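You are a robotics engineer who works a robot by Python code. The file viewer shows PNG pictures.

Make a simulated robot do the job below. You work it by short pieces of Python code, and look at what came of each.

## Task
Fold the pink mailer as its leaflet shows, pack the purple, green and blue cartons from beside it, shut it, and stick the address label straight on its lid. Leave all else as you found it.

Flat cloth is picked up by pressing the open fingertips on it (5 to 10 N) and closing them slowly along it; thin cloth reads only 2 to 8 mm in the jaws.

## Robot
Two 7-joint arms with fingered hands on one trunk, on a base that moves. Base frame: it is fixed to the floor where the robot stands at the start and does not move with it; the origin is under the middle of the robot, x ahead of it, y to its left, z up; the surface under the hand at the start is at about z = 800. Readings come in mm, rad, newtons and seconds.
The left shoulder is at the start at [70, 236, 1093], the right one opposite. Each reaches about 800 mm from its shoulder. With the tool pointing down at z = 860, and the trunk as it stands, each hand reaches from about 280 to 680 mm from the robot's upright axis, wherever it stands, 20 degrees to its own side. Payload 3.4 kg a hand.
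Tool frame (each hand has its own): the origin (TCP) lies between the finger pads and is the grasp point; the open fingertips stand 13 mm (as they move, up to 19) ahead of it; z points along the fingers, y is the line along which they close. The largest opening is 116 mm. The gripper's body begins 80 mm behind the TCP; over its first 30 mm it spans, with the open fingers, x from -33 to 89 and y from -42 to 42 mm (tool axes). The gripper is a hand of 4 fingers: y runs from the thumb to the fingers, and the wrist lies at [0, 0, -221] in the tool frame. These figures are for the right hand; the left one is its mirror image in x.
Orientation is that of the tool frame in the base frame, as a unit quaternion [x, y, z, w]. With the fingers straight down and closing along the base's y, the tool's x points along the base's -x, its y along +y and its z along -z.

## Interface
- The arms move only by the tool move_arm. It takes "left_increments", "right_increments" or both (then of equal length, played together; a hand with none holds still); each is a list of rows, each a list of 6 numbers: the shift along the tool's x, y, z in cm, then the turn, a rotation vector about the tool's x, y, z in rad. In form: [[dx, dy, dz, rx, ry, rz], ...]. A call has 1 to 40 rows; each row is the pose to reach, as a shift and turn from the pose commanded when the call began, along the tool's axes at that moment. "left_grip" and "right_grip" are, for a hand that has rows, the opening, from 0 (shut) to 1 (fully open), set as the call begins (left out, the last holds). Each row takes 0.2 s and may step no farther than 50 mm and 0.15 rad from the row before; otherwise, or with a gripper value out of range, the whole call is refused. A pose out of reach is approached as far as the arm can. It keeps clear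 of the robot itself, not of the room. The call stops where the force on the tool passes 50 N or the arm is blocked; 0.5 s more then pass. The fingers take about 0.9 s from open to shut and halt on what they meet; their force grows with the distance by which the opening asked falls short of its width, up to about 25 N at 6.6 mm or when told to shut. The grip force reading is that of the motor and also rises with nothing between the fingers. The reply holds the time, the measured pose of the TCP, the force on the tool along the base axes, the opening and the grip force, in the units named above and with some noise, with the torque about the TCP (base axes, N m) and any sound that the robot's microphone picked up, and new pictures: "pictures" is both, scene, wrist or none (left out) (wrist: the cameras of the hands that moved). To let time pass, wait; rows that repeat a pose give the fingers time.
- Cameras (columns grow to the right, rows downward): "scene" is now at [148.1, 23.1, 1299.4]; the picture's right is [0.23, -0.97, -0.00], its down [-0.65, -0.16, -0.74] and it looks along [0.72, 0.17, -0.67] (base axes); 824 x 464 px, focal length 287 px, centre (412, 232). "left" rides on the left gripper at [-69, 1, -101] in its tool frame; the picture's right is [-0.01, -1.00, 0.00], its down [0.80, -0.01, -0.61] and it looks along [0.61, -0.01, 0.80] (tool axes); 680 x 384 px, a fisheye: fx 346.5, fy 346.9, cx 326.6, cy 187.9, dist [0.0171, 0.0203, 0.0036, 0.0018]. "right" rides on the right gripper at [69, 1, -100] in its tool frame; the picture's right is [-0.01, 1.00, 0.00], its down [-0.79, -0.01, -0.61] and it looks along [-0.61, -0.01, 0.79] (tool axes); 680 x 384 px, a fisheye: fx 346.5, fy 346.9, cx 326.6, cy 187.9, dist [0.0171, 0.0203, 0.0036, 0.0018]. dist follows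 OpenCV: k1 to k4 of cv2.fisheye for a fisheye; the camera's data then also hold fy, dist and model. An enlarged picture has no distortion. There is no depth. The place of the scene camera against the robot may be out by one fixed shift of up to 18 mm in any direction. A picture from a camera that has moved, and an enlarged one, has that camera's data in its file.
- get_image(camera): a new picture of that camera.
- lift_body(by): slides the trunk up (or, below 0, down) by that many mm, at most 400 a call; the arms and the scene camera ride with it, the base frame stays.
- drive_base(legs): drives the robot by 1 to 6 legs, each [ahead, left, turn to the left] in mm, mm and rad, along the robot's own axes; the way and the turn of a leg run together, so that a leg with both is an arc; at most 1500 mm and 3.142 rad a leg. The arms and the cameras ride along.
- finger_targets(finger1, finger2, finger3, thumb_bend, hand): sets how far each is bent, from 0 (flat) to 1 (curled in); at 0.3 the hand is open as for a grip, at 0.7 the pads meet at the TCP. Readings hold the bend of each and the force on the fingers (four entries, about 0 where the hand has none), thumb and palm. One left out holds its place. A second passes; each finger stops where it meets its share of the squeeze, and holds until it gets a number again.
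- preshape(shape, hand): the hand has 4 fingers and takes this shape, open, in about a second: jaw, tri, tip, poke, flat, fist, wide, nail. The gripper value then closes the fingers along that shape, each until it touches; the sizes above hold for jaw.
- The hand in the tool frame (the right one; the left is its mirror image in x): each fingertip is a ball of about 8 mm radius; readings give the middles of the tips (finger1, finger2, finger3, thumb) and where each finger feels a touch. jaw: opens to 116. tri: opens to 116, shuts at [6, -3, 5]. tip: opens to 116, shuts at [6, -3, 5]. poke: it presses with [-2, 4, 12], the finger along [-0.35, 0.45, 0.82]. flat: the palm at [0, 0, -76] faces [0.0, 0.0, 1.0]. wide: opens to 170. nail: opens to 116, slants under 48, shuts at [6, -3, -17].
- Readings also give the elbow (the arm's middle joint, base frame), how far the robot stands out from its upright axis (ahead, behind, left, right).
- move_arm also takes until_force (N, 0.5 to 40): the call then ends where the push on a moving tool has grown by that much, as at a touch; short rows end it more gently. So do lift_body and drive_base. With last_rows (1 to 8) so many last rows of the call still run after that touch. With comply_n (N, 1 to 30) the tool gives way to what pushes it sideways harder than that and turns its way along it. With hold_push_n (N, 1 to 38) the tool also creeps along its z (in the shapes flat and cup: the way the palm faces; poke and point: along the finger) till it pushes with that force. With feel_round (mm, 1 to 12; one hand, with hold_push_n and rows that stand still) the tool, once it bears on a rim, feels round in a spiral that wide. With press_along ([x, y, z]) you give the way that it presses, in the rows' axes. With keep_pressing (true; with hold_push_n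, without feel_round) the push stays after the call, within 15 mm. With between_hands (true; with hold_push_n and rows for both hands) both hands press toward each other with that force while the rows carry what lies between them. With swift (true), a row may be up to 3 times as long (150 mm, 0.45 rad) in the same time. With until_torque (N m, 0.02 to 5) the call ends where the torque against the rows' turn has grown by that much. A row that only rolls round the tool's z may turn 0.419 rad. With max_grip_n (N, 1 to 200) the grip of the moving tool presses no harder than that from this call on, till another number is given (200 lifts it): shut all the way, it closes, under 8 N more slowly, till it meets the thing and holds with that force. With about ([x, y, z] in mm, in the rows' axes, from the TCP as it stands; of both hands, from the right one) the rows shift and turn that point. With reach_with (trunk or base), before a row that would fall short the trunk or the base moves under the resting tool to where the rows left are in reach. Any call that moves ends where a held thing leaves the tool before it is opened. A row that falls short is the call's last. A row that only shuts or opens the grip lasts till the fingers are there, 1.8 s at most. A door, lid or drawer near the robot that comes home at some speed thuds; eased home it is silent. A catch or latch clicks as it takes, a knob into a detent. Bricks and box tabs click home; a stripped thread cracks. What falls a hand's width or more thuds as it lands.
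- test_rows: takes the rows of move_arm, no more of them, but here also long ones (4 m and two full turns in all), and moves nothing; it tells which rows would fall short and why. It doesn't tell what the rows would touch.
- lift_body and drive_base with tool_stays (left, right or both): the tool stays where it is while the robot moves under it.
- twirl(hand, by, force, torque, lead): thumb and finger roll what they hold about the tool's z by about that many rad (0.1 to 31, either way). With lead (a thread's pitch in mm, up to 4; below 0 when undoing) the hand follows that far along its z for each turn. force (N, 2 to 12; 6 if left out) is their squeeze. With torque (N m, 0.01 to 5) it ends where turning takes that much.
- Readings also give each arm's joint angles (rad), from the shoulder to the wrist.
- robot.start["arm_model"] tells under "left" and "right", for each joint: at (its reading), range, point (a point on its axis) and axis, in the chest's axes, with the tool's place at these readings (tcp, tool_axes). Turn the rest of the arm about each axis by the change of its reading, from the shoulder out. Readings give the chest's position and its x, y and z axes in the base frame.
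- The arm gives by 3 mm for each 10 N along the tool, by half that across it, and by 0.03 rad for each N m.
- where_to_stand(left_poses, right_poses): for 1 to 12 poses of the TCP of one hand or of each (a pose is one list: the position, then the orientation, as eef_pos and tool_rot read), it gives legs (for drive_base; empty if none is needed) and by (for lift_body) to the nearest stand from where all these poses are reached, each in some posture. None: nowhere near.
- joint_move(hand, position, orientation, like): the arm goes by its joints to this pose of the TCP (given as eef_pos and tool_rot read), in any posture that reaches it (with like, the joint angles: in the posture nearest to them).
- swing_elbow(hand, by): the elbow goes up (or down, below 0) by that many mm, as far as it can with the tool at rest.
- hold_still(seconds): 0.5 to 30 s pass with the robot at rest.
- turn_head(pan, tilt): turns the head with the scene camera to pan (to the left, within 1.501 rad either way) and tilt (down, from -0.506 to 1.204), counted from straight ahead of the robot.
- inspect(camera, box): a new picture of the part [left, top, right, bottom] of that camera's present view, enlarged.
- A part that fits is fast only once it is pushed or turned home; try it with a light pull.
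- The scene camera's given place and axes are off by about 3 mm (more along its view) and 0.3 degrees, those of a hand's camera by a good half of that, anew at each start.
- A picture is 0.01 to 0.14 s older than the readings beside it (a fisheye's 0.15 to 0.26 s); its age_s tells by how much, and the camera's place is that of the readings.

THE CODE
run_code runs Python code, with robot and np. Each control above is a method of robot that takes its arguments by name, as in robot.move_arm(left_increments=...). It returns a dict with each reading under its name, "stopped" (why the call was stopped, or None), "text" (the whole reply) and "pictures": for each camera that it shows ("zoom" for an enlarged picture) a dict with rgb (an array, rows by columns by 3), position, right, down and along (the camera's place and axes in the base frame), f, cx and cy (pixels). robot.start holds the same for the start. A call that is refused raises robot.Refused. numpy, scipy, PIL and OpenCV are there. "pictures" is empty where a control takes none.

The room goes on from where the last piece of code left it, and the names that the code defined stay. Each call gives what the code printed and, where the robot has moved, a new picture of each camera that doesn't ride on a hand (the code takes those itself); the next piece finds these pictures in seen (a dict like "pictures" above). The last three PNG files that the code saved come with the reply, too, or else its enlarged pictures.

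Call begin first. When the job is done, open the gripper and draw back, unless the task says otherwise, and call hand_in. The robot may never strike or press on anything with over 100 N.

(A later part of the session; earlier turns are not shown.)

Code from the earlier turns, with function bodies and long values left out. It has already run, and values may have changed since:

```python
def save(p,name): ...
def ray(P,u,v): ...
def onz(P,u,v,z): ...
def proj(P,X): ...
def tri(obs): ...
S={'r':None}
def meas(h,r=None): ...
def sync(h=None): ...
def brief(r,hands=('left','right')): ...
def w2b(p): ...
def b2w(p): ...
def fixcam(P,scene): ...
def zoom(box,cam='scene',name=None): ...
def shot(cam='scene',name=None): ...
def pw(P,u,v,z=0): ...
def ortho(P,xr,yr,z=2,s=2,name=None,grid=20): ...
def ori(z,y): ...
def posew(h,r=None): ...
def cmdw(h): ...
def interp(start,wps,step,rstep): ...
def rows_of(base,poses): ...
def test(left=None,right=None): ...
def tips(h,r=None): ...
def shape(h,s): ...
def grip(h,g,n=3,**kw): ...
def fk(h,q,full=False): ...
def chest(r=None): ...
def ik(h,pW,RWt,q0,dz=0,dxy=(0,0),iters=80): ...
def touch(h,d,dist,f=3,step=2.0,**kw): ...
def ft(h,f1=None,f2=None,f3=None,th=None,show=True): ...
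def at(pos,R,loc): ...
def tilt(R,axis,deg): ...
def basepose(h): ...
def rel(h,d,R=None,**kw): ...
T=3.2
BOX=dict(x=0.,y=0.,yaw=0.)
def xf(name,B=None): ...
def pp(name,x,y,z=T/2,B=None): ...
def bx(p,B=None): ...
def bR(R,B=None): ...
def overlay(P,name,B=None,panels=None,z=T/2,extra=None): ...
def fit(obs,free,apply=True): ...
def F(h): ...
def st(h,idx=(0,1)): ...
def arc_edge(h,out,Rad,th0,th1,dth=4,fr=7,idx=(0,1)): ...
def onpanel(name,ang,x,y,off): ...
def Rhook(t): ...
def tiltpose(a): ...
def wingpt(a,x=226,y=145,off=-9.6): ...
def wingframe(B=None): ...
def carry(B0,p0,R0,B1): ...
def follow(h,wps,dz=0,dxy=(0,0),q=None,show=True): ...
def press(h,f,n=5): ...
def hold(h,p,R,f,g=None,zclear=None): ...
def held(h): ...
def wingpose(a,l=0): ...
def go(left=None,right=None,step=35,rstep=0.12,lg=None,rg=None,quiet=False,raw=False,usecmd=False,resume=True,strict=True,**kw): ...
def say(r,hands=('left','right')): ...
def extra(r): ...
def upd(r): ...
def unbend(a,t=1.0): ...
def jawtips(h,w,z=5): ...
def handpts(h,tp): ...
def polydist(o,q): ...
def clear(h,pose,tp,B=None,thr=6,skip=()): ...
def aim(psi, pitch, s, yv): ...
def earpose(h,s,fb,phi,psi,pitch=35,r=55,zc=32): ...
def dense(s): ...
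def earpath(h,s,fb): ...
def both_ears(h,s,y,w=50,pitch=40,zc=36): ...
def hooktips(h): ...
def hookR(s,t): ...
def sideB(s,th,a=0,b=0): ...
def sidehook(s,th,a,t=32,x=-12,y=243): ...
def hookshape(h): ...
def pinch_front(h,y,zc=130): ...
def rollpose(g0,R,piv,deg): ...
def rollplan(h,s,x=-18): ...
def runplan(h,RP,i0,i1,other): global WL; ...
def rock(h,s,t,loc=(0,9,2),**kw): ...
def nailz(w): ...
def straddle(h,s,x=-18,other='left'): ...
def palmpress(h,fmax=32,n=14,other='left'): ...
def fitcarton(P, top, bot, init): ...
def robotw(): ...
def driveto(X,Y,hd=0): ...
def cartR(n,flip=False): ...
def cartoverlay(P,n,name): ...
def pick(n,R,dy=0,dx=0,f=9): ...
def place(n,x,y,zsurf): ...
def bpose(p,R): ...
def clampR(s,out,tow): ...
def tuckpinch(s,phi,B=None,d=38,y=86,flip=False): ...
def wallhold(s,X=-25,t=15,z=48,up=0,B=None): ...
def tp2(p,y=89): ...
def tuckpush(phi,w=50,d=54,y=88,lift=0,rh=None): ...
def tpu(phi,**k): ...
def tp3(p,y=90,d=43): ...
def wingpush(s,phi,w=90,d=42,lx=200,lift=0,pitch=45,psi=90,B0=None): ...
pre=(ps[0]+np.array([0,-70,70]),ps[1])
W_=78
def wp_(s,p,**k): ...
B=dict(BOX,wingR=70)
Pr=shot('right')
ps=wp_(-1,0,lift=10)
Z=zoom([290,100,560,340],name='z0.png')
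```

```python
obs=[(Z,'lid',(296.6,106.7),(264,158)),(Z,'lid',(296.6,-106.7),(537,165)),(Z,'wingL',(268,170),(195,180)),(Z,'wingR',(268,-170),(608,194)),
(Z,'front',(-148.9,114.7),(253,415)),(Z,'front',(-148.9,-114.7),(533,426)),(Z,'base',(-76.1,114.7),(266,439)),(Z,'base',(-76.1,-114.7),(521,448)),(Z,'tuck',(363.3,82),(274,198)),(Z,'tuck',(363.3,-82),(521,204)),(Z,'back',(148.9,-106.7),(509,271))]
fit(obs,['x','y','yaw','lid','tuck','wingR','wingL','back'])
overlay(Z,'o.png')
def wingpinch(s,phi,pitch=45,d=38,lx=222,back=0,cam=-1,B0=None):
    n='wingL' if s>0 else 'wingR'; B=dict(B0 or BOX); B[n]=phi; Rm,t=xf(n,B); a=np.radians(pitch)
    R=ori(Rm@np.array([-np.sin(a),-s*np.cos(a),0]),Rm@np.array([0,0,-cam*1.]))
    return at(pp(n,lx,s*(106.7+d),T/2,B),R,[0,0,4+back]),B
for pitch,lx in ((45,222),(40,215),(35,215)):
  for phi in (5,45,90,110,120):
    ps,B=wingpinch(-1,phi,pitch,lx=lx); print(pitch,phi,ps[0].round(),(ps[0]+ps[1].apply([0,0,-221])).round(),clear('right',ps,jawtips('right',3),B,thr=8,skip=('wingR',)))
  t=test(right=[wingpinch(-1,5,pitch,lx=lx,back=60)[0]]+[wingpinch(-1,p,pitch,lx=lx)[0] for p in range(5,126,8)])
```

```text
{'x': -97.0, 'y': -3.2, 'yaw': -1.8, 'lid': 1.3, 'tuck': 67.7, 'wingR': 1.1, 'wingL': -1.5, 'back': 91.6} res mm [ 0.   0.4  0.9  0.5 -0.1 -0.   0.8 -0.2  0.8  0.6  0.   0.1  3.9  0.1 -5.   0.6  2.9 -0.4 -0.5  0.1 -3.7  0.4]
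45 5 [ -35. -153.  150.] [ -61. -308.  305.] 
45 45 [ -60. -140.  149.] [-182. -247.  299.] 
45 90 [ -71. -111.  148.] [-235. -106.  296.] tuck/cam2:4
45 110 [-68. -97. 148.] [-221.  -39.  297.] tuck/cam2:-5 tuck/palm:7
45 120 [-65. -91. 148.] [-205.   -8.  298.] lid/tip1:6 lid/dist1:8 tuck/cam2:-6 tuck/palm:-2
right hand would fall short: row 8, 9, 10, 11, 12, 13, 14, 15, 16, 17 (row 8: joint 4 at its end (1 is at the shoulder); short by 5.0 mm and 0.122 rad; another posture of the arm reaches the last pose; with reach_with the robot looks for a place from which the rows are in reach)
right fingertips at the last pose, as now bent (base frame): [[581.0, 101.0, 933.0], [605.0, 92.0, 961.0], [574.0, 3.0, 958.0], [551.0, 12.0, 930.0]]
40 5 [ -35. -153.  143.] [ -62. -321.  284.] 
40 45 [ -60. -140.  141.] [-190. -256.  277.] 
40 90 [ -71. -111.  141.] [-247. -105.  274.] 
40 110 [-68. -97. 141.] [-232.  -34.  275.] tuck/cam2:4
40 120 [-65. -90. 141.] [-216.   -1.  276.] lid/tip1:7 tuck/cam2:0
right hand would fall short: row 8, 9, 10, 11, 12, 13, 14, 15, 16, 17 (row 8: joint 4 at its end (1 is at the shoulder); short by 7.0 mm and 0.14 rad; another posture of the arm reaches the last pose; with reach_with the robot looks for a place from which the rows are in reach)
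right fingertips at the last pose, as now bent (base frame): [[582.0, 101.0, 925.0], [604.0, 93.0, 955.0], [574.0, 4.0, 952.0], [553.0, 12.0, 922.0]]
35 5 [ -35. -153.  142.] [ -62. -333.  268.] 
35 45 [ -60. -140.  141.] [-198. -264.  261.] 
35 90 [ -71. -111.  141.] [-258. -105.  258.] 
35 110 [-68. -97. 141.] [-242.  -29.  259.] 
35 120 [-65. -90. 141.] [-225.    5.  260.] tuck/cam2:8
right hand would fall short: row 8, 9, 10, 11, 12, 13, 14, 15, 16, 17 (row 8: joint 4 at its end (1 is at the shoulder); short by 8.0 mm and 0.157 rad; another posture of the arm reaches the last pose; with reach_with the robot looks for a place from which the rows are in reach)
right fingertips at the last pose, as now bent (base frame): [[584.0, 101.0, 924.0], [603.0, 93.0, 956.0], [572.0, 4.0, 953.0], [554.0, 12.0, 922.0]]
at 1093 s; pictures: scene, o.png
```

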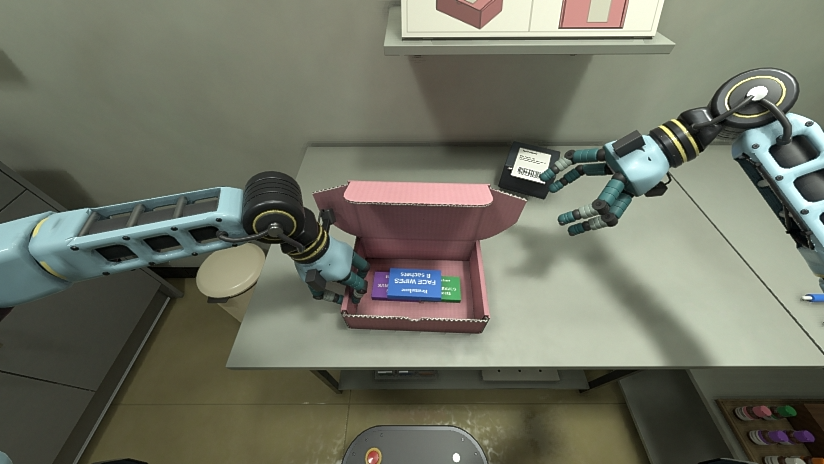

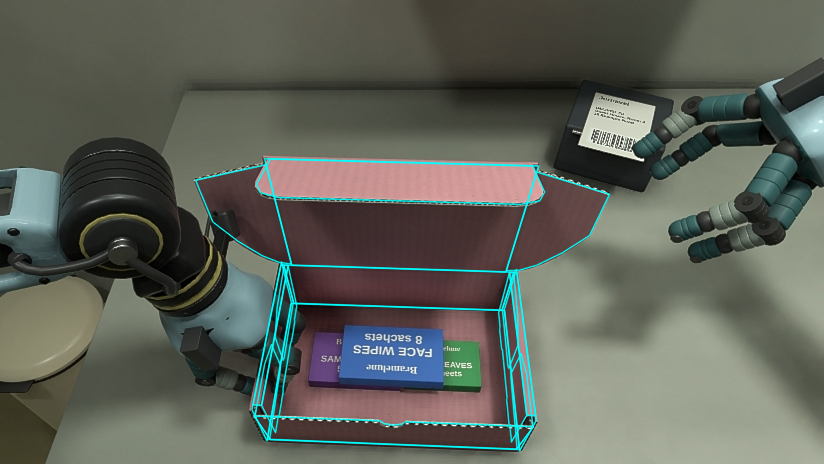

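```python
grip('left',0.38,n=4); sync('left')
p,R=posew('left'); go(left=[(p-R.apply([0,0,80]),R)])
driveto(-580,-4,0); sync('left'); sync('right'); print(robotw())
Z=zoom([310,80,540,280]); overlay(Z,'o.png')
```

```text
t=1096.3 stop=
 left p=[-118.8  134.1  124.9] z=[ 0.01 -0.26 -0.97] y=[-0.02  0.96 -0.26] F=[ 0.8 -0.6  0.4] w=43.4 ff=[0.0, 0.0, 0.0, 0.0, 0.1, 0.0] 
robot (array([-582.8,   -2.9]), np.float64(0.4297183463481178)) None
(array([-582.8,   -2.9]), np.float64(0.4297183463481178))
at 1098 s; pictures: scene, o.png
```

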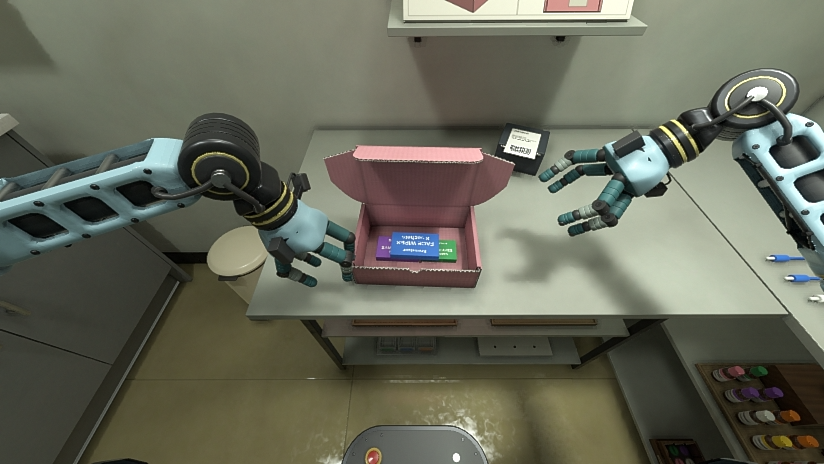

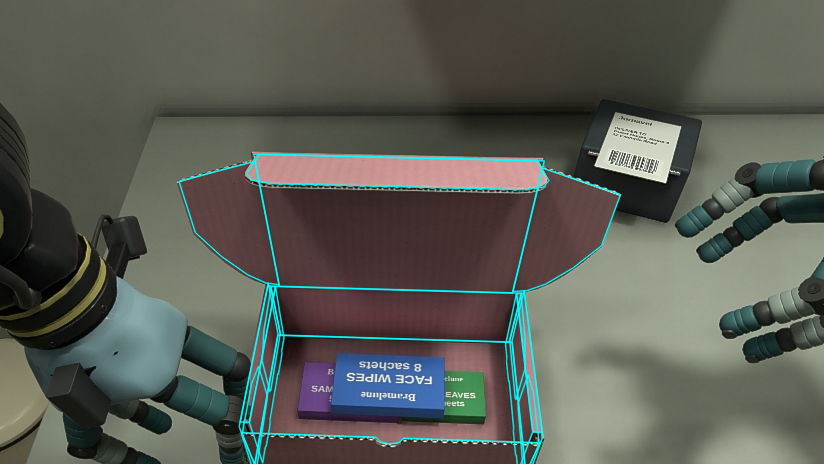

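```python
BOX['tuck']=70
def takehold(h,X=-30,t=15,f=6,gn=18):
    s=1 if h=='left' else -1; k='lg' if s>0 else 'rg'
    w=[wallhold(s,X=X,t=t,up=80),wallhold(s,X=X,t=t)]
    tt=test(**{h:w}); assert 'every row' in tt['text']
    print(clear(h,w[0],jawtips(h,44)),'|',clear(h,w[1],jawtips(h,44)))
    go(**{h:w[:1],k:0.38},quiet=True); go(**{h:w[1:]},step=15,quiet=True)
    r=grip(h,0,n=6,max_grip_n=gn); say(r,[h]); press(h,f)
takehold('left')
for phi in (2,45,90,115):
    ps,B=wingpinch(-1,phi,35); print(phi,clear('right',ps,jawtips('right',3),B,thr=8,skip=('wingR',)))
t=test(right=[wingpinch(-1,1,35,back=70)[0]]+[wingpinch(-1,p,35)[0] for p in range(1,126,8)])
Z=zoom([310,110,540,300]); overlay(Z,'o.png')
```

```text
every row is in reach
left fingertips at the last pose, as now bent (base frame): [[466.0, 259.0, 840.0], [430.0, 248.0, 840.0], [446.0, 191.0, 855.0], [482.0, 202.0, 855.0]]
 | 
t=1103.2 stop=
 left p=[-123.1  113.3   53.2] z=[-0.01 -0.25 -0.97] y=[ 0.03  0.97 -0.25] F=[ 1.3 -0.2 -0.2] w=4.9 ff=[16.8, 16.8, 16.0, 0.0, 17.6, 0.0] [[-19.1, 6.0, 4.6], [19.1, 6.4, 4.9], [18.9, -3.0, 3.7], [-19.1, -4.0, 3.0]]
left pressing [-0.6  1.9  5.9] [-121.5  113.9   50.9] [18.1, 17.6, 16.3, 0.0]
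2 
45 
90 
115 tuck/cam2:3
right hand would fall short: row 14, 15, 16, 17 (row 14: joint 5, 7 at its end (1 is at the shoulder); short by 6.0 mm and 0.14 rad; another posture of the arm reaches the last pose; with reach_with the robot looks for a place from which the rows are in reach)
right fingertips at the last pose, as now bent (base frame): [[580.0, 96.0, 930.0], [600.0, 90.0, 962.0], [575.0, -1.0, 960.0], [556.0, 5.0, 928.0]]
at 1104 s; pictures: scene, o.png
```

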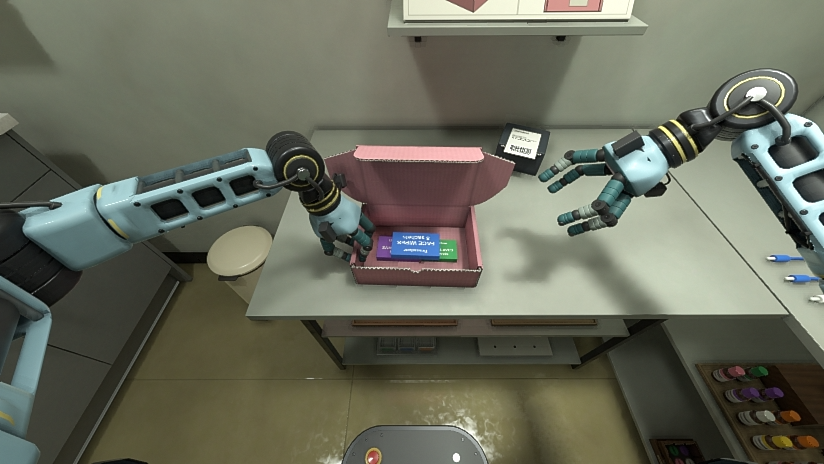

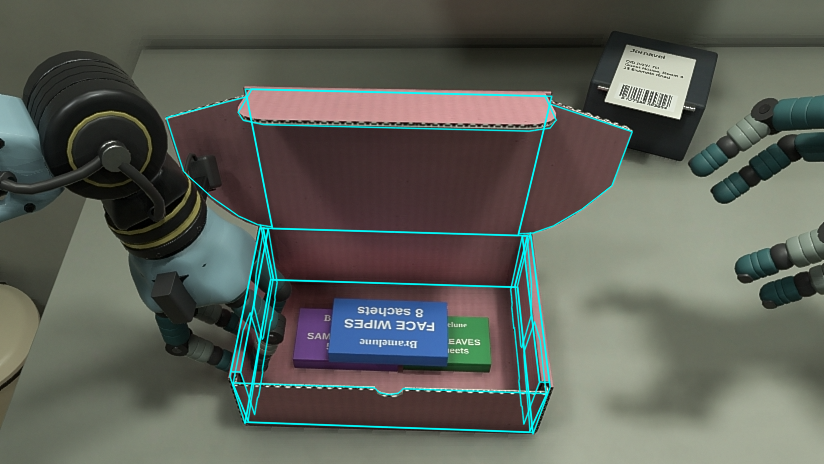

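```python
for cam in (-1,1):
  for pitch in (25,30,40,45,50):
    ps,B=wingpinch(-1,115,pitch,cam=cam); print(cam,pitch,clear('right',ps,jawtips('right',3),B,thr=8,skip=('wingR',)))
    w=[wingpinch(-1,1,pitch,back=70,cam=cam)[0]]+[wingpinch(-1,p,pitch,cam=cam)[0] for p in range(1,119,9)]
    t=robot.test_rows(right_increments=rows_of(basepose('right'),w)); print('   ',t['text'][:130].split('\n')[0])
print(S['r']['right_joint angles'])
```

```text
-1 25 
    every row is in reach
-1 30 
    right hand would fall short: row 10, 11, 12, 13, 14, 15 (row 10: joint 5 at its end (1 is at the shoulder); short by 4.0 mm and 0.
-1 40 tuck/cam2:-5
    right hand would fall short: row 14, 15 (row 14: joint 5, 7 at its end (1 is at the shoulder); short by 7.0 mm and 0.157 rad; anot
-1 45 tuck/cam2:-3 tuck/palm:1
    right hand would fall short: row 15 (row 15: joint 5, 6, 7 at its end (1 is at the shoulder); short by 7.0 mm and 0.157 rad; anoth
-1 50 lid/tip1:7 tuck/palm:-5 tuck/cam2:-3 tuck/prox1:5
    right hand would fall short: row 15 (row 15: joint 6, 7 at its end (1 is at the shoulder); short by 5.0 mm and 0.14 rad; another p
1 25 
    right hand would fall short: row 10, 11, 12, 13, 14, 15 (row 10: joint 5 at its end (1 is at the shoulder); short by 6.0 mm and 0.
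1 30 tuck/cam:7
    right hand would fall short: row 10, 11, 12, 13 (row 10: joint 5 at its end (1 is at the shoulder); short by 4.0 mm and 0.07 rad; 
1 40 tuck/cam:1
    every row is in reach
1 45 tuck/palm:1 tuck/cam:4
    every row is in reach
1 50 lid/tip3:7 tuck/palm:-5 tuck/prox3:5 tuck/cam:8
    every row is in reach
[0.731, 1.063, -0.44, 1.719, -1.187, 1.609, 0.515]
at 1104 s; pictures: scene
```

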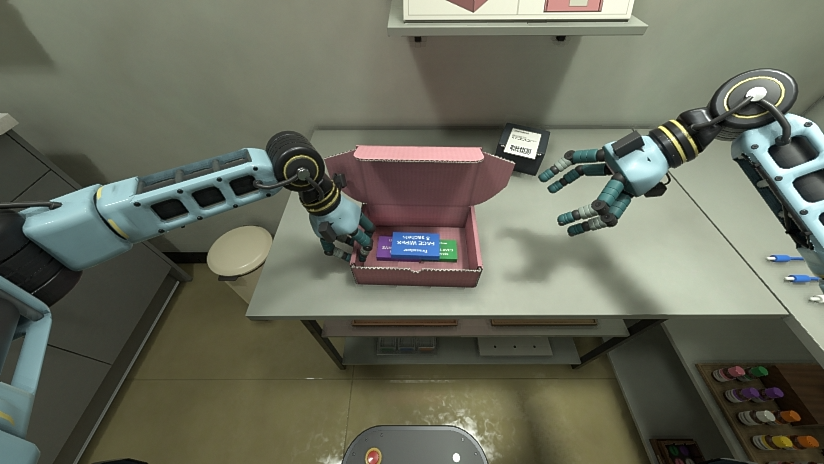

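```python
def wq(s,p,**k): return wingpinch(s,p,**dict(dict(pitch=25,lx=226,d=42),**k))[0]
go(right=[wq(-1,1,back=75)],rg=0.3)
go(right=[wq(-1,1,back=35)],step=20)
Pr=shot('right'); overlay(Pr,'r.png')
print([clear('right',wq(-1,p),jawtips('right',3),dict(BOX,wingR=p),thr=8,skip=('wingR',)) for p in (1,45,90,110,120)])
t=test(right=[wq(-1,p) for p in range(1,121,6)]); print(S['r']['right_joint angles'],b2w(np.array(S['r']['right_elbow'])))
```

```text
t=1105.6 stop=
 right p=[ -38.3 -223.9  184.2] z=[ 0.06  0.9  -0.42] y=[-1.    0.05 -0.05] F=[-0.9 -0.4  1.2] w=31.5 ff=[0.0, 0.0, 0.1, 0.1, 0.0, 0.1] 
t=1106.6 stop=
 right p=[ -35.2 -189.7  166.2] z=[ 0.07  0.9  -0.42] y=[-1.    0.05 -0.06] F=[-0.5 -0.8  0.5] w=34.8 ff=[0.0, 0.0, 0.0, 0.0, 0.0, 0.1] 
['', '', '', '', '']
every row is in reach
right fingertips at the last pose, as now bent (base frame): [[570.0, 70.0, 933.0], [584.0, 67.0, 968.0], [577.0, 18.0, 967.0], [562.0, 21.0, 933.0]]
[0.768, 0.775, -0.464, 1.356, -1.15, 1.47, 0.3] [-346.7 -417.2  197.4]
at 1107 s; pictures: scene, r.png
```

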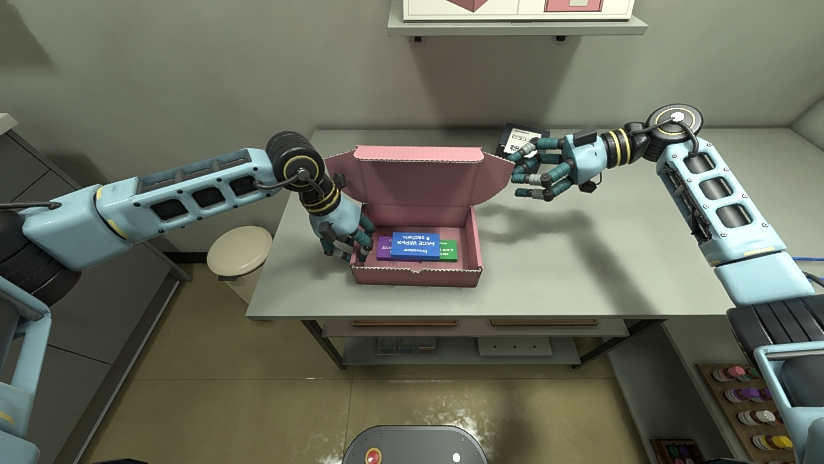

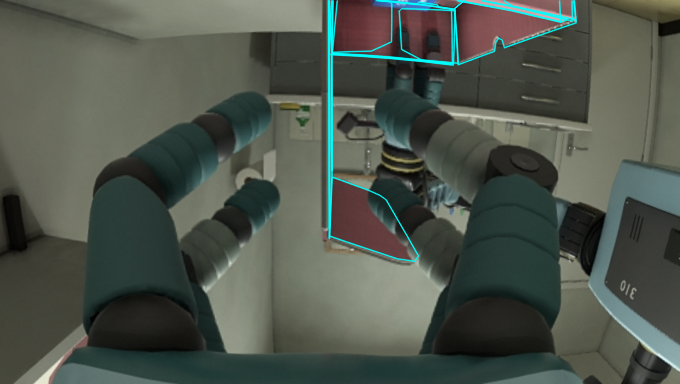

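```python
go(right=[wq(-1,1)],step=15,quiet=True)
r=grip('right',0,n=6,max_grip_n=200); say(r,['right'])
for a,b in ((1,30),(30,60)):
    r=go(right=[wq(-1,p) for p in np.linspace(a,b,6)[1:]],rstep=0.11,usecmd=True,quiet=True)
    print(b,'FR',F('right'),'FL',F('left'),'tq',r['right_torque'],'err',(posew('right')[0]-wq(-1,b)[0]).round(1),b2w(np.array(r['right_elbow'])),r['right_joint angles'])
B=dict(BOX,wingR=60)
Z=zoom([310,110,540,300]); overlay(Z,'o.png',B); Pr=shot('right'); overlay(Pr,'r.png',B)
t=test(right=[wq(-1,p) for p in range(66,125,6)])
```

```text
t=1111.4 stop=
 right p=[ -33.5 -158.4  153.6] z=[ 0.06  0.9  -0.42] y=[-1.    0.05 -0.05] F=[-0.6  3.3 -0.3] w=2.6 ff=[23.4, 22.5, 22.9, 0.0, 22.1, 0.1] [[19.0, 1.2, 4.0], [-18.3, 0.9, 3.9], [-19.0, -2.6, 4.0], [18.0, -1.1, 3.1]]
30 FR [0.3 0.1 1. ] FL [-0.5  0.5  6.7] tq [-0.03, -0.02, 0.11] err [ 0.2 -1.7 -0.2] [-433.  -465.1  189.1] [0.34, 1.016, -0.379, 1.991, -1.461, 0.75, 0.895]
60 FR [ 0.4  0.7 -0.1] FL [-1.   0.9  6.3] tq [-0.07, -0.05, 0.12] err [ 1.7 -1.9  1.2] [-456.3 -431.5  136.8] [0.117, 0.82, -0.346, 2.374, -2.684, 0.873, 1.986]
right hand would fall short: row 2, 3, 4, 5, 6, 7, 8, 9, 10 (row 2: joint 5 at its end (1 is at the shoulder); short by 5.0 mm and 0.105 rad; another posture of the arm reaches the last pose; with reach_with the robot looks for a place from which the rows are in reach)
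right fingertips at the last pose, as now bent (base frame): [[567.0, 55.0, 932.0], [581.0, 51.0, 967.0], [578.0, 39.0, 967.0], [563.0, 43.0, 933.0]]
at 1114 s; pictures: scene, o.png, r.png
```

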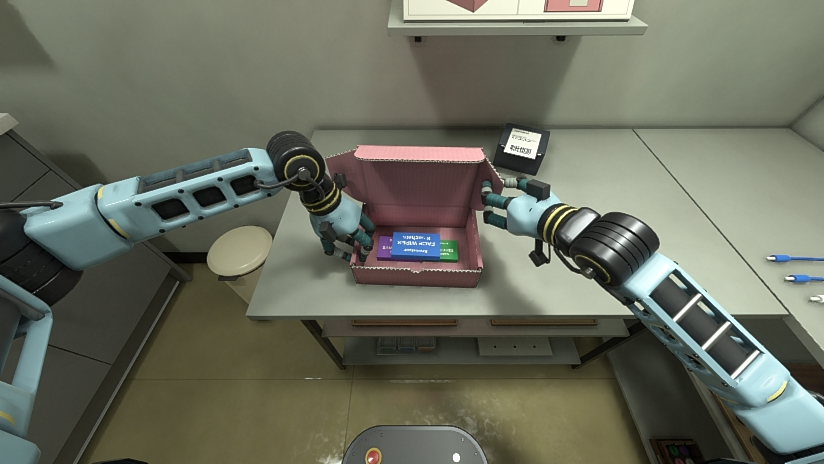

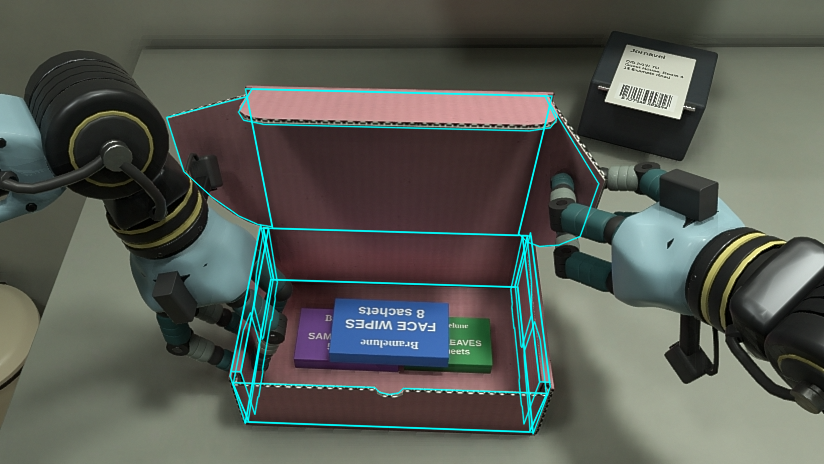

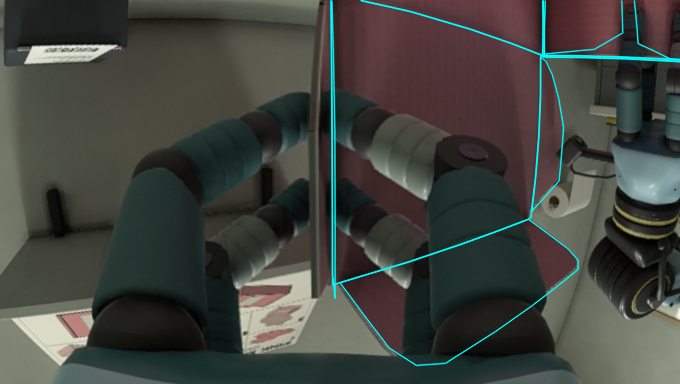

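```python
for k in range(3):
    r=upd(robot.swing_elbow(hand='right',by=70)); print(r['stopped'],b2w(np.array(r['right_elbow'])),r['right_joint angles'],F('right'),F('left'),posew('right')[0])
    t=robot.test_rows(right_increments=rows_of(basepose('right'),[wq(-1,p) for p in range(66,125,6)])); print('   ',t['text'][:160].split('\n')[0])
    if 'every row' in t['text']: break
```

```text
None [-437.6 -471.5  197.6] [0.37, 1.089, -0.642, 2.375, -2.779, 0.766, 2.34] [-0.1  1.1  0.6] [-0.6 -0.   5.6] [ -68.7 -135.5  152.3]
    right hand would fall short: row 2, 3, 4, 5, 6, 7, 8, 9, 10 (row 2: joint 5 at its end (1 is at the shoulder); short by 6.0 mm and 0.122 rad; another posture of
None [-419.4 -483.5  238. ] [0.635, 1.201, -0.923, 2.377, -2.845, 0.721, 2.536] [ 0.   0.4 -0.3] [-0.3 -0.   5.2] [ -68.7 -135.6  152.5]
    right hand would fall short: row 2, 3, 4, 5, 6, 7, 8, 9, 10 (row 2: joint 5 at its end (1 is at the shoulder); short by 6.0 mm and 0.122 rad; another posture of
None [-425.9 -484.6  234.9] [0.635, 1.201, -0.925, 2.377, -2.841, 0.719, 2.534] [0.3 1.  0.5] [0.3 1.  6.1] [ -68.7 -135.6  152.4]
    right hand would fall short: row 2, 3, 4, 5, 6, 7, 8, 9, 10 (row 2: joint 5 at its end (1 is at the shoulder); short by 6.0 mm and 0.122 rad; another posture of
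at 1117 s; pictures: scene
```

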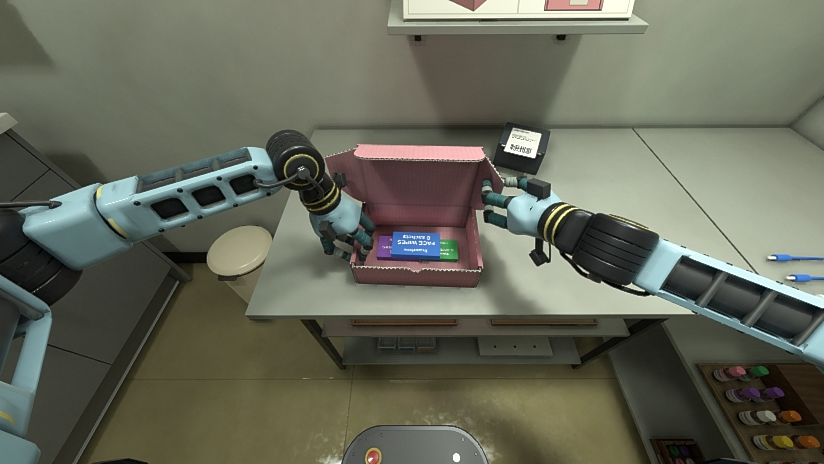

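```python
def wo(s,phi,w=60,d=44,lx=228,yaw=52,pitch=30,lift=0):
    n='wingL' if s>0 else 'wingR'; B=dict(BOX); B[n]=phi
    R=wq(s,yaw,pitch=pitch)[1]; Rm,t=xf(n,B)
    up=np.array([19*s,-(w/2+8),5]); lo=np.array([-19*s,-(w/2+8),5])
    ex=max(0,(Rm.T@R.apply(lo-up))[2])
    return at(pp(n,lx,s*(106.7+d),T/2-9.6-lift-ex,B),R,up)
for p in (30,52,70,90,105,115,125):
    ps=wo(-1,p); print(p,ps[0].round(),clear('right',ps,jawtips('right',60),dict(BOX,wingR=p),thr=8))
t=test(right=[wo(-1,p) for p in range(52,125,6)])
```

```text
30 [ -72. -136.  137.] wingR/tip3:3 wingR/dist3:5 wingR/tip2:7
52 [ -93. -123.  136.] wingR/tip2:-0 wingR/dist2:2 wingR/tip3:4
70 [-102. -112.  136.] wingR/tip2:0 wingR/dist2:4 wingR/tip3:8
90 [-107.  -98.  135.] wingR/tip2:-0 wingR/dist2:5
105 [-108.  -86.  135.] wingR/tip2:-0 wingR/dist2:5
115 [-107.  -78.  135.] wingR/tip2:-0 wingR/dist2:5
125 [-104.  -71.  136.] wingR/tip2:-0 wingR/dist2:5
every row is in reach
right fingertips at the last pose, as now bent (base frame): [[524.0, 51.0, 917.0], [533.0, 67.0, 951.0], [543.0, 60.0, 951.0], [533.0, 44.0, 918.0]]
at 1117 s; pictures: scene
```

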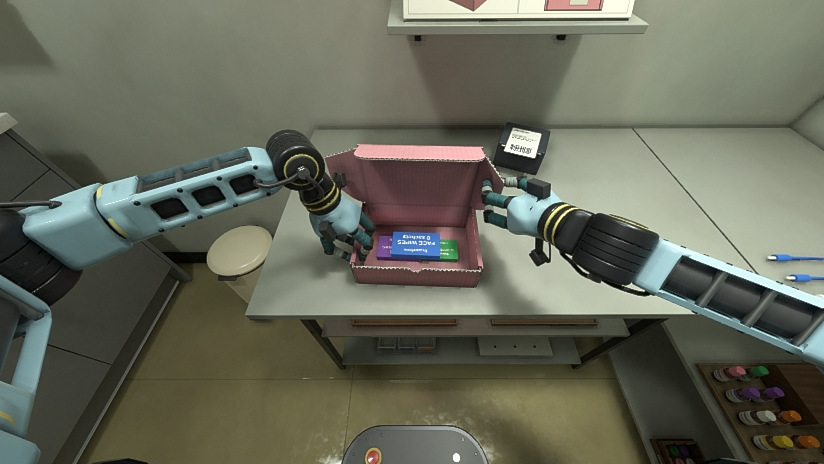

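```python
print([clear('right',wo(-1,p,lx=218),jawtips('right',60),dict(BOX,wingR=p),thr=8,skip=('wingR',)) for p in (30,60,90,120)])
sync('right')
go(right=[wq(-1,50)],rstep=0.1,quiet=True)
grip('right',60/116,n=5)
go(right=[wo(-1,22,lx=218)],step=10)
r=go(right=[wo(-1,p,lx=218) for p in range(29,86,7)],step=8,usecmd=True); print('FL',F('left'))
B=dict(BOX,wingR=85)
Z=zoom([310,110,540,300]); overlay(Z,'o.png',B); Pr=shot('right'); overlay(Pr,'r.png',B)
```

```text
['', '', '', '']
t=1120.8 stop=
 right p=[ -64.9 -137.7  128. ] z=[ 0.72  0.51 -0.46] y=[-0.59  0.81 -0.03] F=[-0.6 -0.3  0.3] w=60.1 ff=[0.1, 0.0, 0.1, 0.0, 0.0, 0.0] 
t=1123.1 stop=
 right p=[-106.8 -101.7  125.3] z=[ 0.73  0.51 -0.46] y=[-0.59  0.81 -0.03] F=[ 1.1 -1.7  1.6] w=60.2 ff=[0.1, 0.1, 2.6, 0.1, 0.0, 0.1] [None, None, [-19.8, -32.5, 6.7], None]
FL [-1.   2.   5.1]
at 1123 s; pictures: scene, o.png, r.png
```

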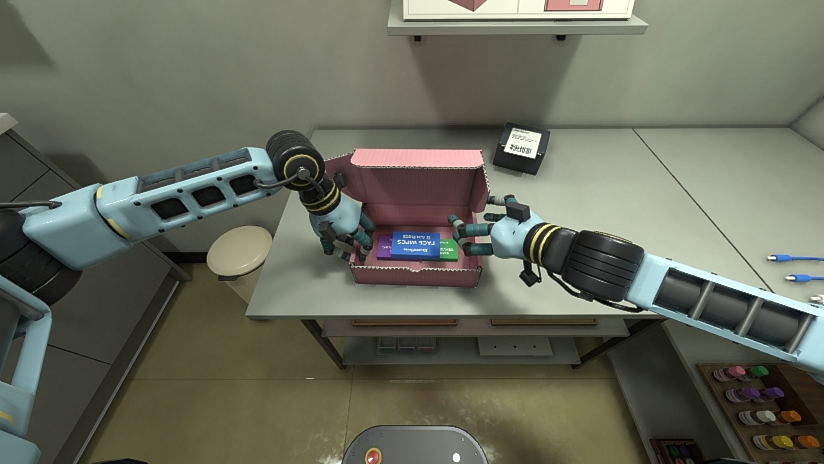

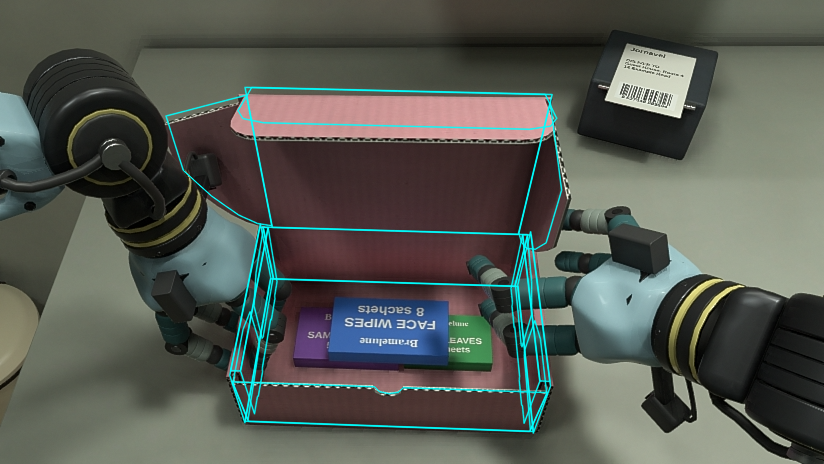

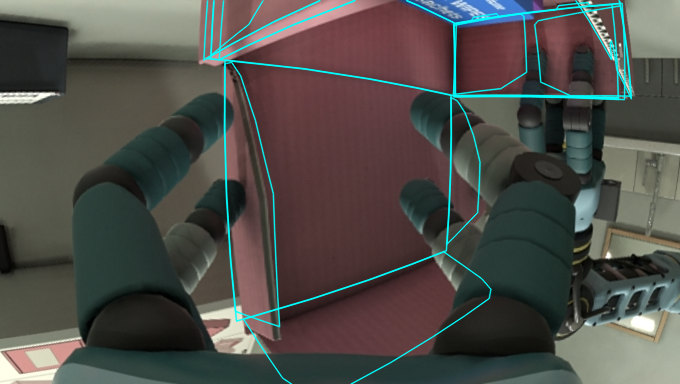

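```python
r=go(right=[wo(-1,p,lx=218) for p in range(92,121,7)],step=8,usecmd=True); print('FL',F('left'))
B=dict(BOX,wingR=117); Z=zoom([310,110,540,300]); overlay(Z,'o2.png',B)
r=go(right=[wo(-1,p,lx=218) for p in range(110,59,-10)],step=10,usecmd=True)
B=dict(BOX,wingR=82)
Z=zoom([310,110,540,300]); overlay(Z,'o.png',B); Pr=shot('right'); overlay(Pr,'r.png',B)
```

```text
t=1124.9 stop=
 right p=[-107.4  -73.8  124.2] z=[ 0.73  0.51 -0.46] y=[-0.59  0.81 -0.03] F=[ 0.3 -3.7  0.2] w=59.3 ff=[0.0, 0.0, 2.3, 0.1, 0.1, 0.0] [None, None, [-23.4, -38.1, 12.3], None]
FL [-0.6  3.3  6.3]
t=1127.2 stop=
 right p=[ -99.1 -117.7  125.8] z=[ 0.72  0.51 -0.46] y=[-0.59  0.81 -0.03] F=[-0.1  0.1 -0.4] w=59.9 ff=[0.0, 0.0, 0.1, 0.1, 0.0, 0.0]
at 1127 s; pictures: scene, o2.png, o.png, r.png
```

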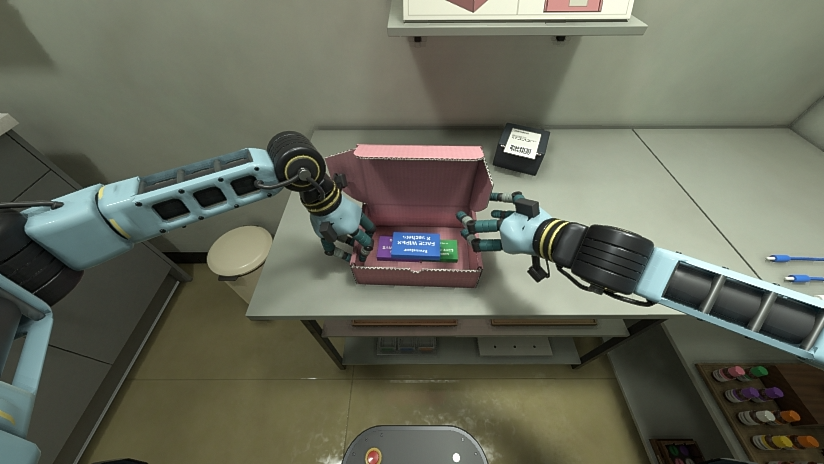

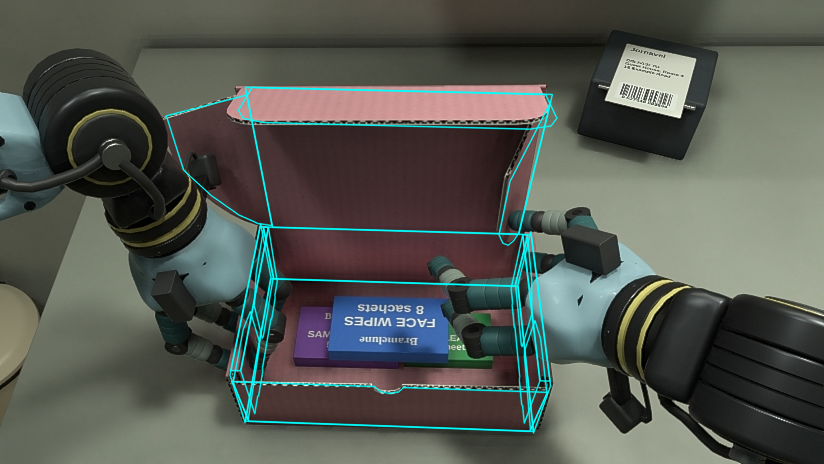

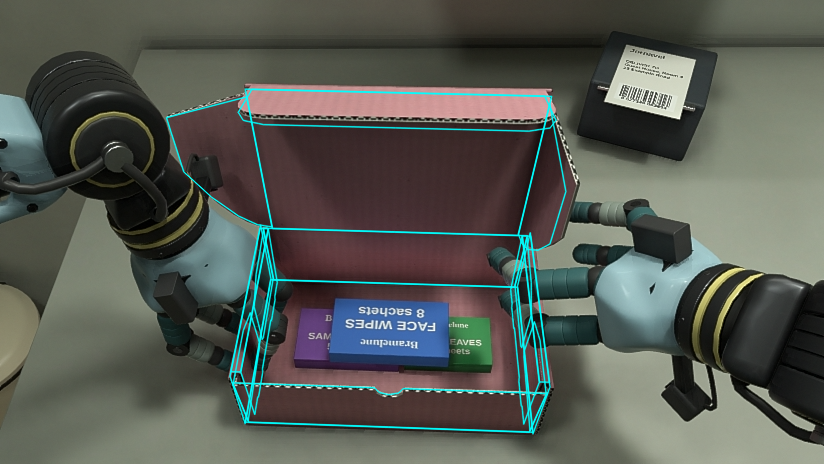

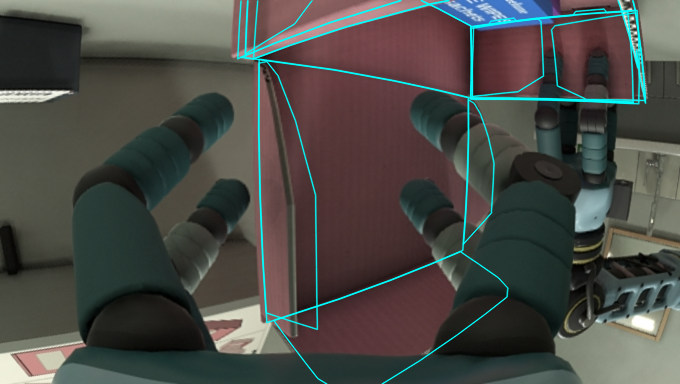

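```python
print(clear('right',wo(-1,134,lx=218,d=42),jawtips('right',60),dict(BOX,wingR=128),thr=8))
r=go(right=[wo(-1,p,lx=218,d=42) for p in list(range(70,131,10))+[134]],step=9,usecmd=True); print('FL',F('left'))
B=dict(BOX,wingR=128); Z=zoom([310,110,540,300]); overlay(Z,'o2.png',B)
r=go(right=[wo(-1,p,lx=218) for p in range(120,59,-12)],step=12,usecmd=True)
B=dict(BOX,wingR=85)
Z=zoom([310,110,540,300]); overlay(Z,'o.png',B); Pr=shot('right'); overlay(Pr,'r.png',B)
```

```text
wingR/tip2:-4 wingR/dist2:1
t=1129.2 stop=
 right p=[-101.   -65.6  123.6] z=[ 0.73  0.51 -0.46] y=[-0.59  0.81 -0.03] F=[-0.  -3.4  0.6] w=60.3 ff=[0.1, 0.1, 2.7, 0.1, 0.0, 0.1] [None, None, [-22.9, -43.1, 13.3], None]
FL [0.5 3.2 6.1]
t=1131.1 stop=
 right p=[ -98.  -118.4  124.2] z=[ 0.72  0.51 -0.46] y=[-0.59  0.81 -0.03] F=[-0.4  0.2  0.3] w=59.7 ff=[0.0, 0.0, 0.0, 0.0, 0.0, 0.0]
at 1131 s; pictures: scene, o2.png, o.png, r.png
```

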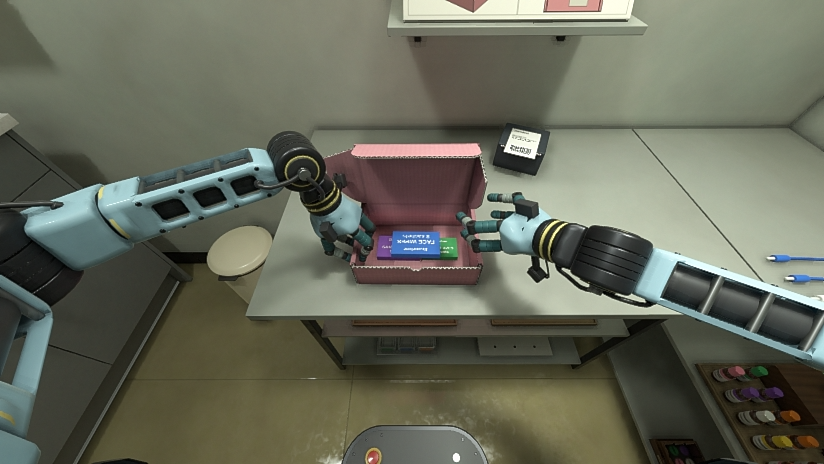

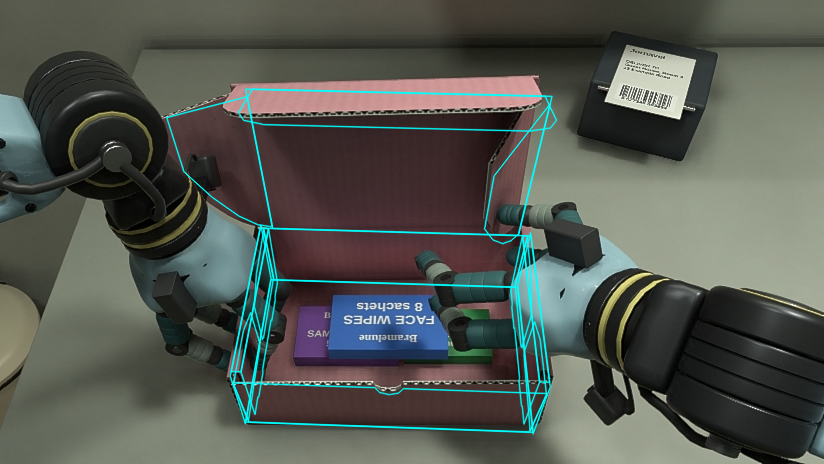

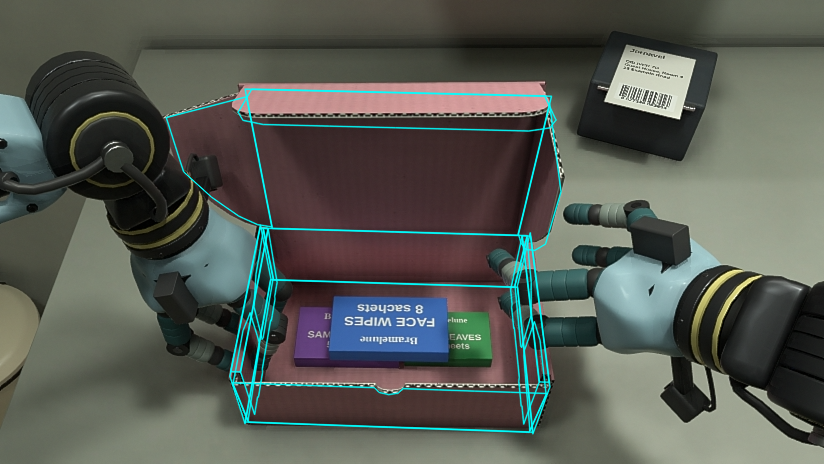

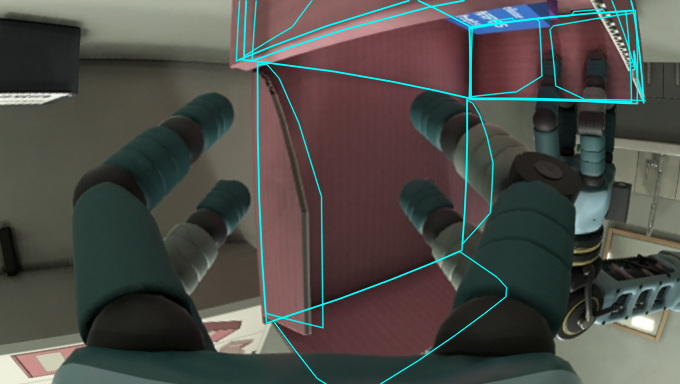

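```python
p,R=posew('right'); go(right=[(p+np.array([-45,-25,30]),R),(np.array([-130,-260,170]),wq(-1,20)[1])],quiet=True)
grip('left',0.38,n=4); sync('left')
p,R=posew('left'); go(left=[(p-R.apply([0,0,80]),R),(np.array([-130,260,170]),R)],quiet=True)
Z=zoom([310,110,540,300],name='z0.png'); overlay(Z,'o.png',dict(BOX,wingR=82))
```

```text
t=1131.9 stop=
 right p=[-127.1 -134.8  142.4] z=[ 0.72  0.51 -0.46] y=[-0.59  0.81 -0.03] F=[-0.5 -1.2 -0.1] w=59.7 ff=[0.0, 0.0, 0.0, 0.0, 0.0, 0.0] 
  >> right hand out of reach, approached as far as the arm can: row 2 (row 2: joint 4 at its end (1 is at the shoulder); short by 22.0 mm and 0.0 rad)
Traceback (most recent call last):
  File "code148", line 1, in <module>
    p,R=posew('right'); go(right=[(p+np.array([-45,-25,30]),R),(np.array([-130,-260,170]),wq(-1,20)[1])],quiet=True)
                        ~~^^^^^^^^^^^^^^^^^^^^^^^^^^^^^^^^^^^^^^^^^^^^^^^^^^^^^^^^^^^^^^^^^^^^^^^^^^^^^^^^^^^^^^^^^^
  File "code53", line 33, in go
    if strict: raise RuntimeError('out of reach')
               ^^^^^^^^^^^^^^^^^^^^^^^^^^^^^^^^^^
RuntimeError: out of reach
at 1132 s; pictures: scene
```

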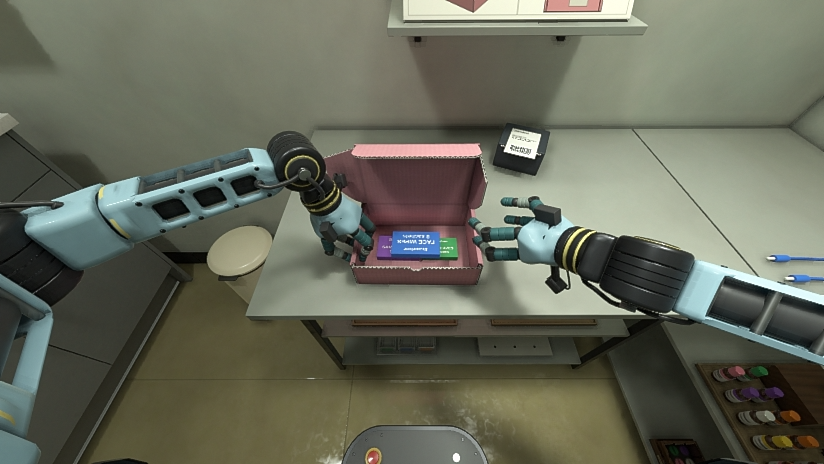

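```python
w=[(np.array([-120,-200,160]),wq(-1,25)[1]),(np.array([-110,-270,180]),wq(-1,5,pitch=45)[1])]
t=test(right=w); go(right=w)
grip('left',0.38,n=4); sync('left')
p,R=posew('left'); go(left=[(p-R.apply([0,0,80]),R),(np.array([-130,260,170]),R)],quiet=True)
Z=zoom([310,110,540,300],name='z0.png'); overlay(Z,'o.png',dict(BOX,wingR=82))
```

```text
every row is in reach
right fingertips at the last pose, as now bent (base frame): [[553.0, -152.0, 962.0], [546.0, -127.0, 989.0], [619.0, -112.0, 993.0], [627.0, -137.0, 966.0]]
t=1134.6 stop=
 right p=[-110.2 -269.5  181.2] z=[ 0.12  0.71 -0.7 ] y=[-0.99  0.12 -0.05] F=[-0.5  0.9  0.7] w=59.9 ff=[0.1, 0.1, 0.0, 0.0, 0.1, 0.0]
at 1138 s; pictures: scene, z0.png, o.png
```

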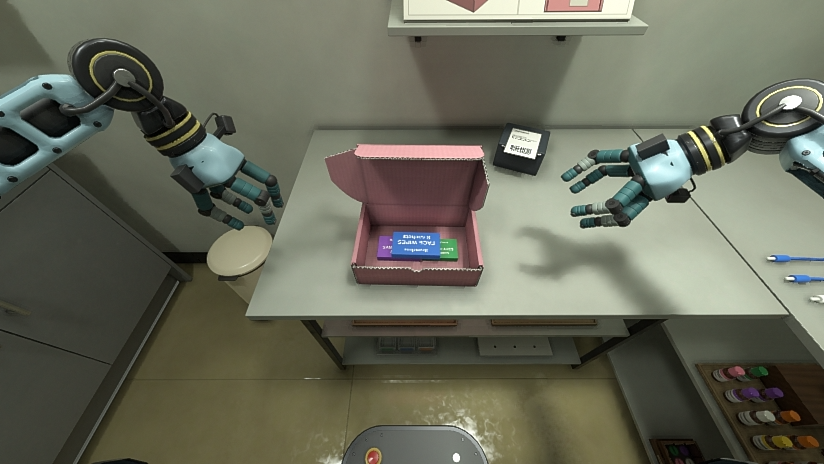

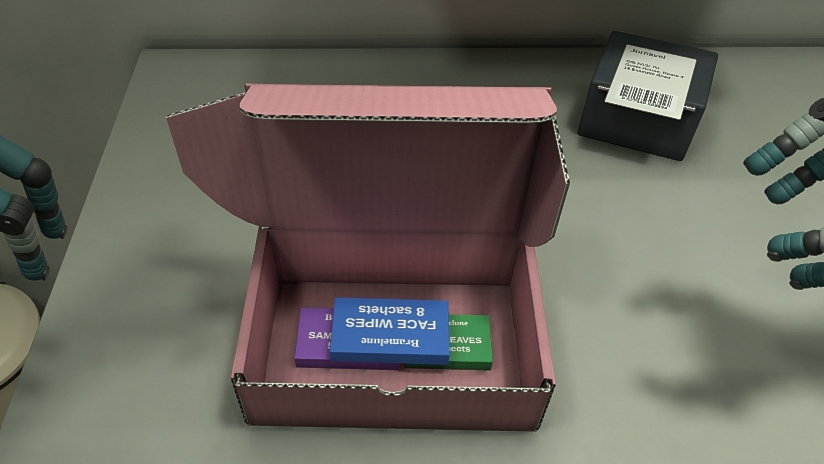

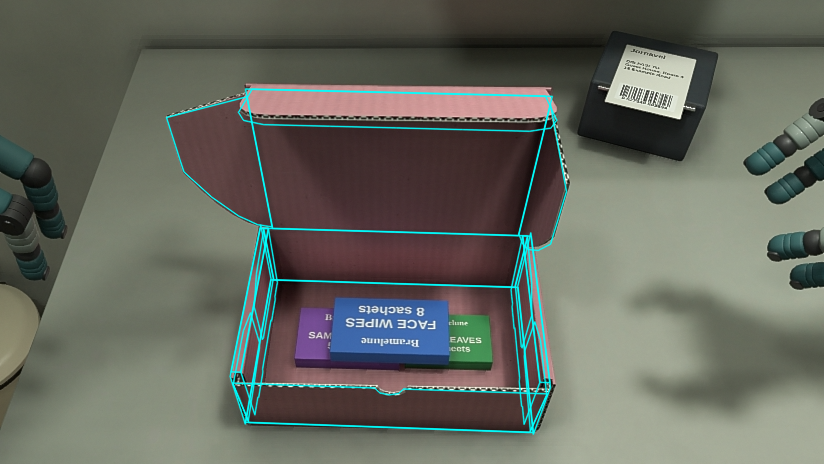

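```python
obs=[(Z,'lid',(296.6,106.7),(246,86)),(Z,'lid',(296.6,-106.7),(550,90)),(Z,'wingL',(268,170),(167,117)),(Z,'wingR',(268,-170),(569,180)),(Z,'wingR',(213,-170),(554,232)),
(Z,'front',(-148.9,114.7),(235,383)),(Z,'front',(-148.9,-114.7),(550,389)),(Z,'base',(-76.1,114.7),(250,422)),(Z,'base',(-76.1,-114.7),(534,428)),(Z,'tuck',(363.3,82),(262,116)),(Z,'tuck',(363.3,-82),(531,120)),(Z,'back',(148.9,-106.7),(521,235)),(Z,'back',(148.9,106.7),(272,229))]
fit(obs,['x','y','yaw','lid','tuck','wingR','wingL','back'])
Z2=zoom([440,140,520,230],name='z0.png'); overlay(Z2,'o.png')
```

```text
{'x': -95.4, 'y': -4.5, 'yaw': -0.9, 'lid': -3.0, 'tuck': 71.2, 'wingR': 80.5, 'wingL': 0.5, 'back': 93.2} res mm [ 0.2 -1.3  0.5 -1.2 -0.5 -0.2  0.5  0.2 -0.1  3.2  0.7  0.  -0.1  0.2  1.2  0.2 -1.7  0.1  2.8 -0.1 -0.5 -0.2 -2.7 -0.9 -0.1  0.7]
at 1138 s; pictures: z0.png, o.png
```

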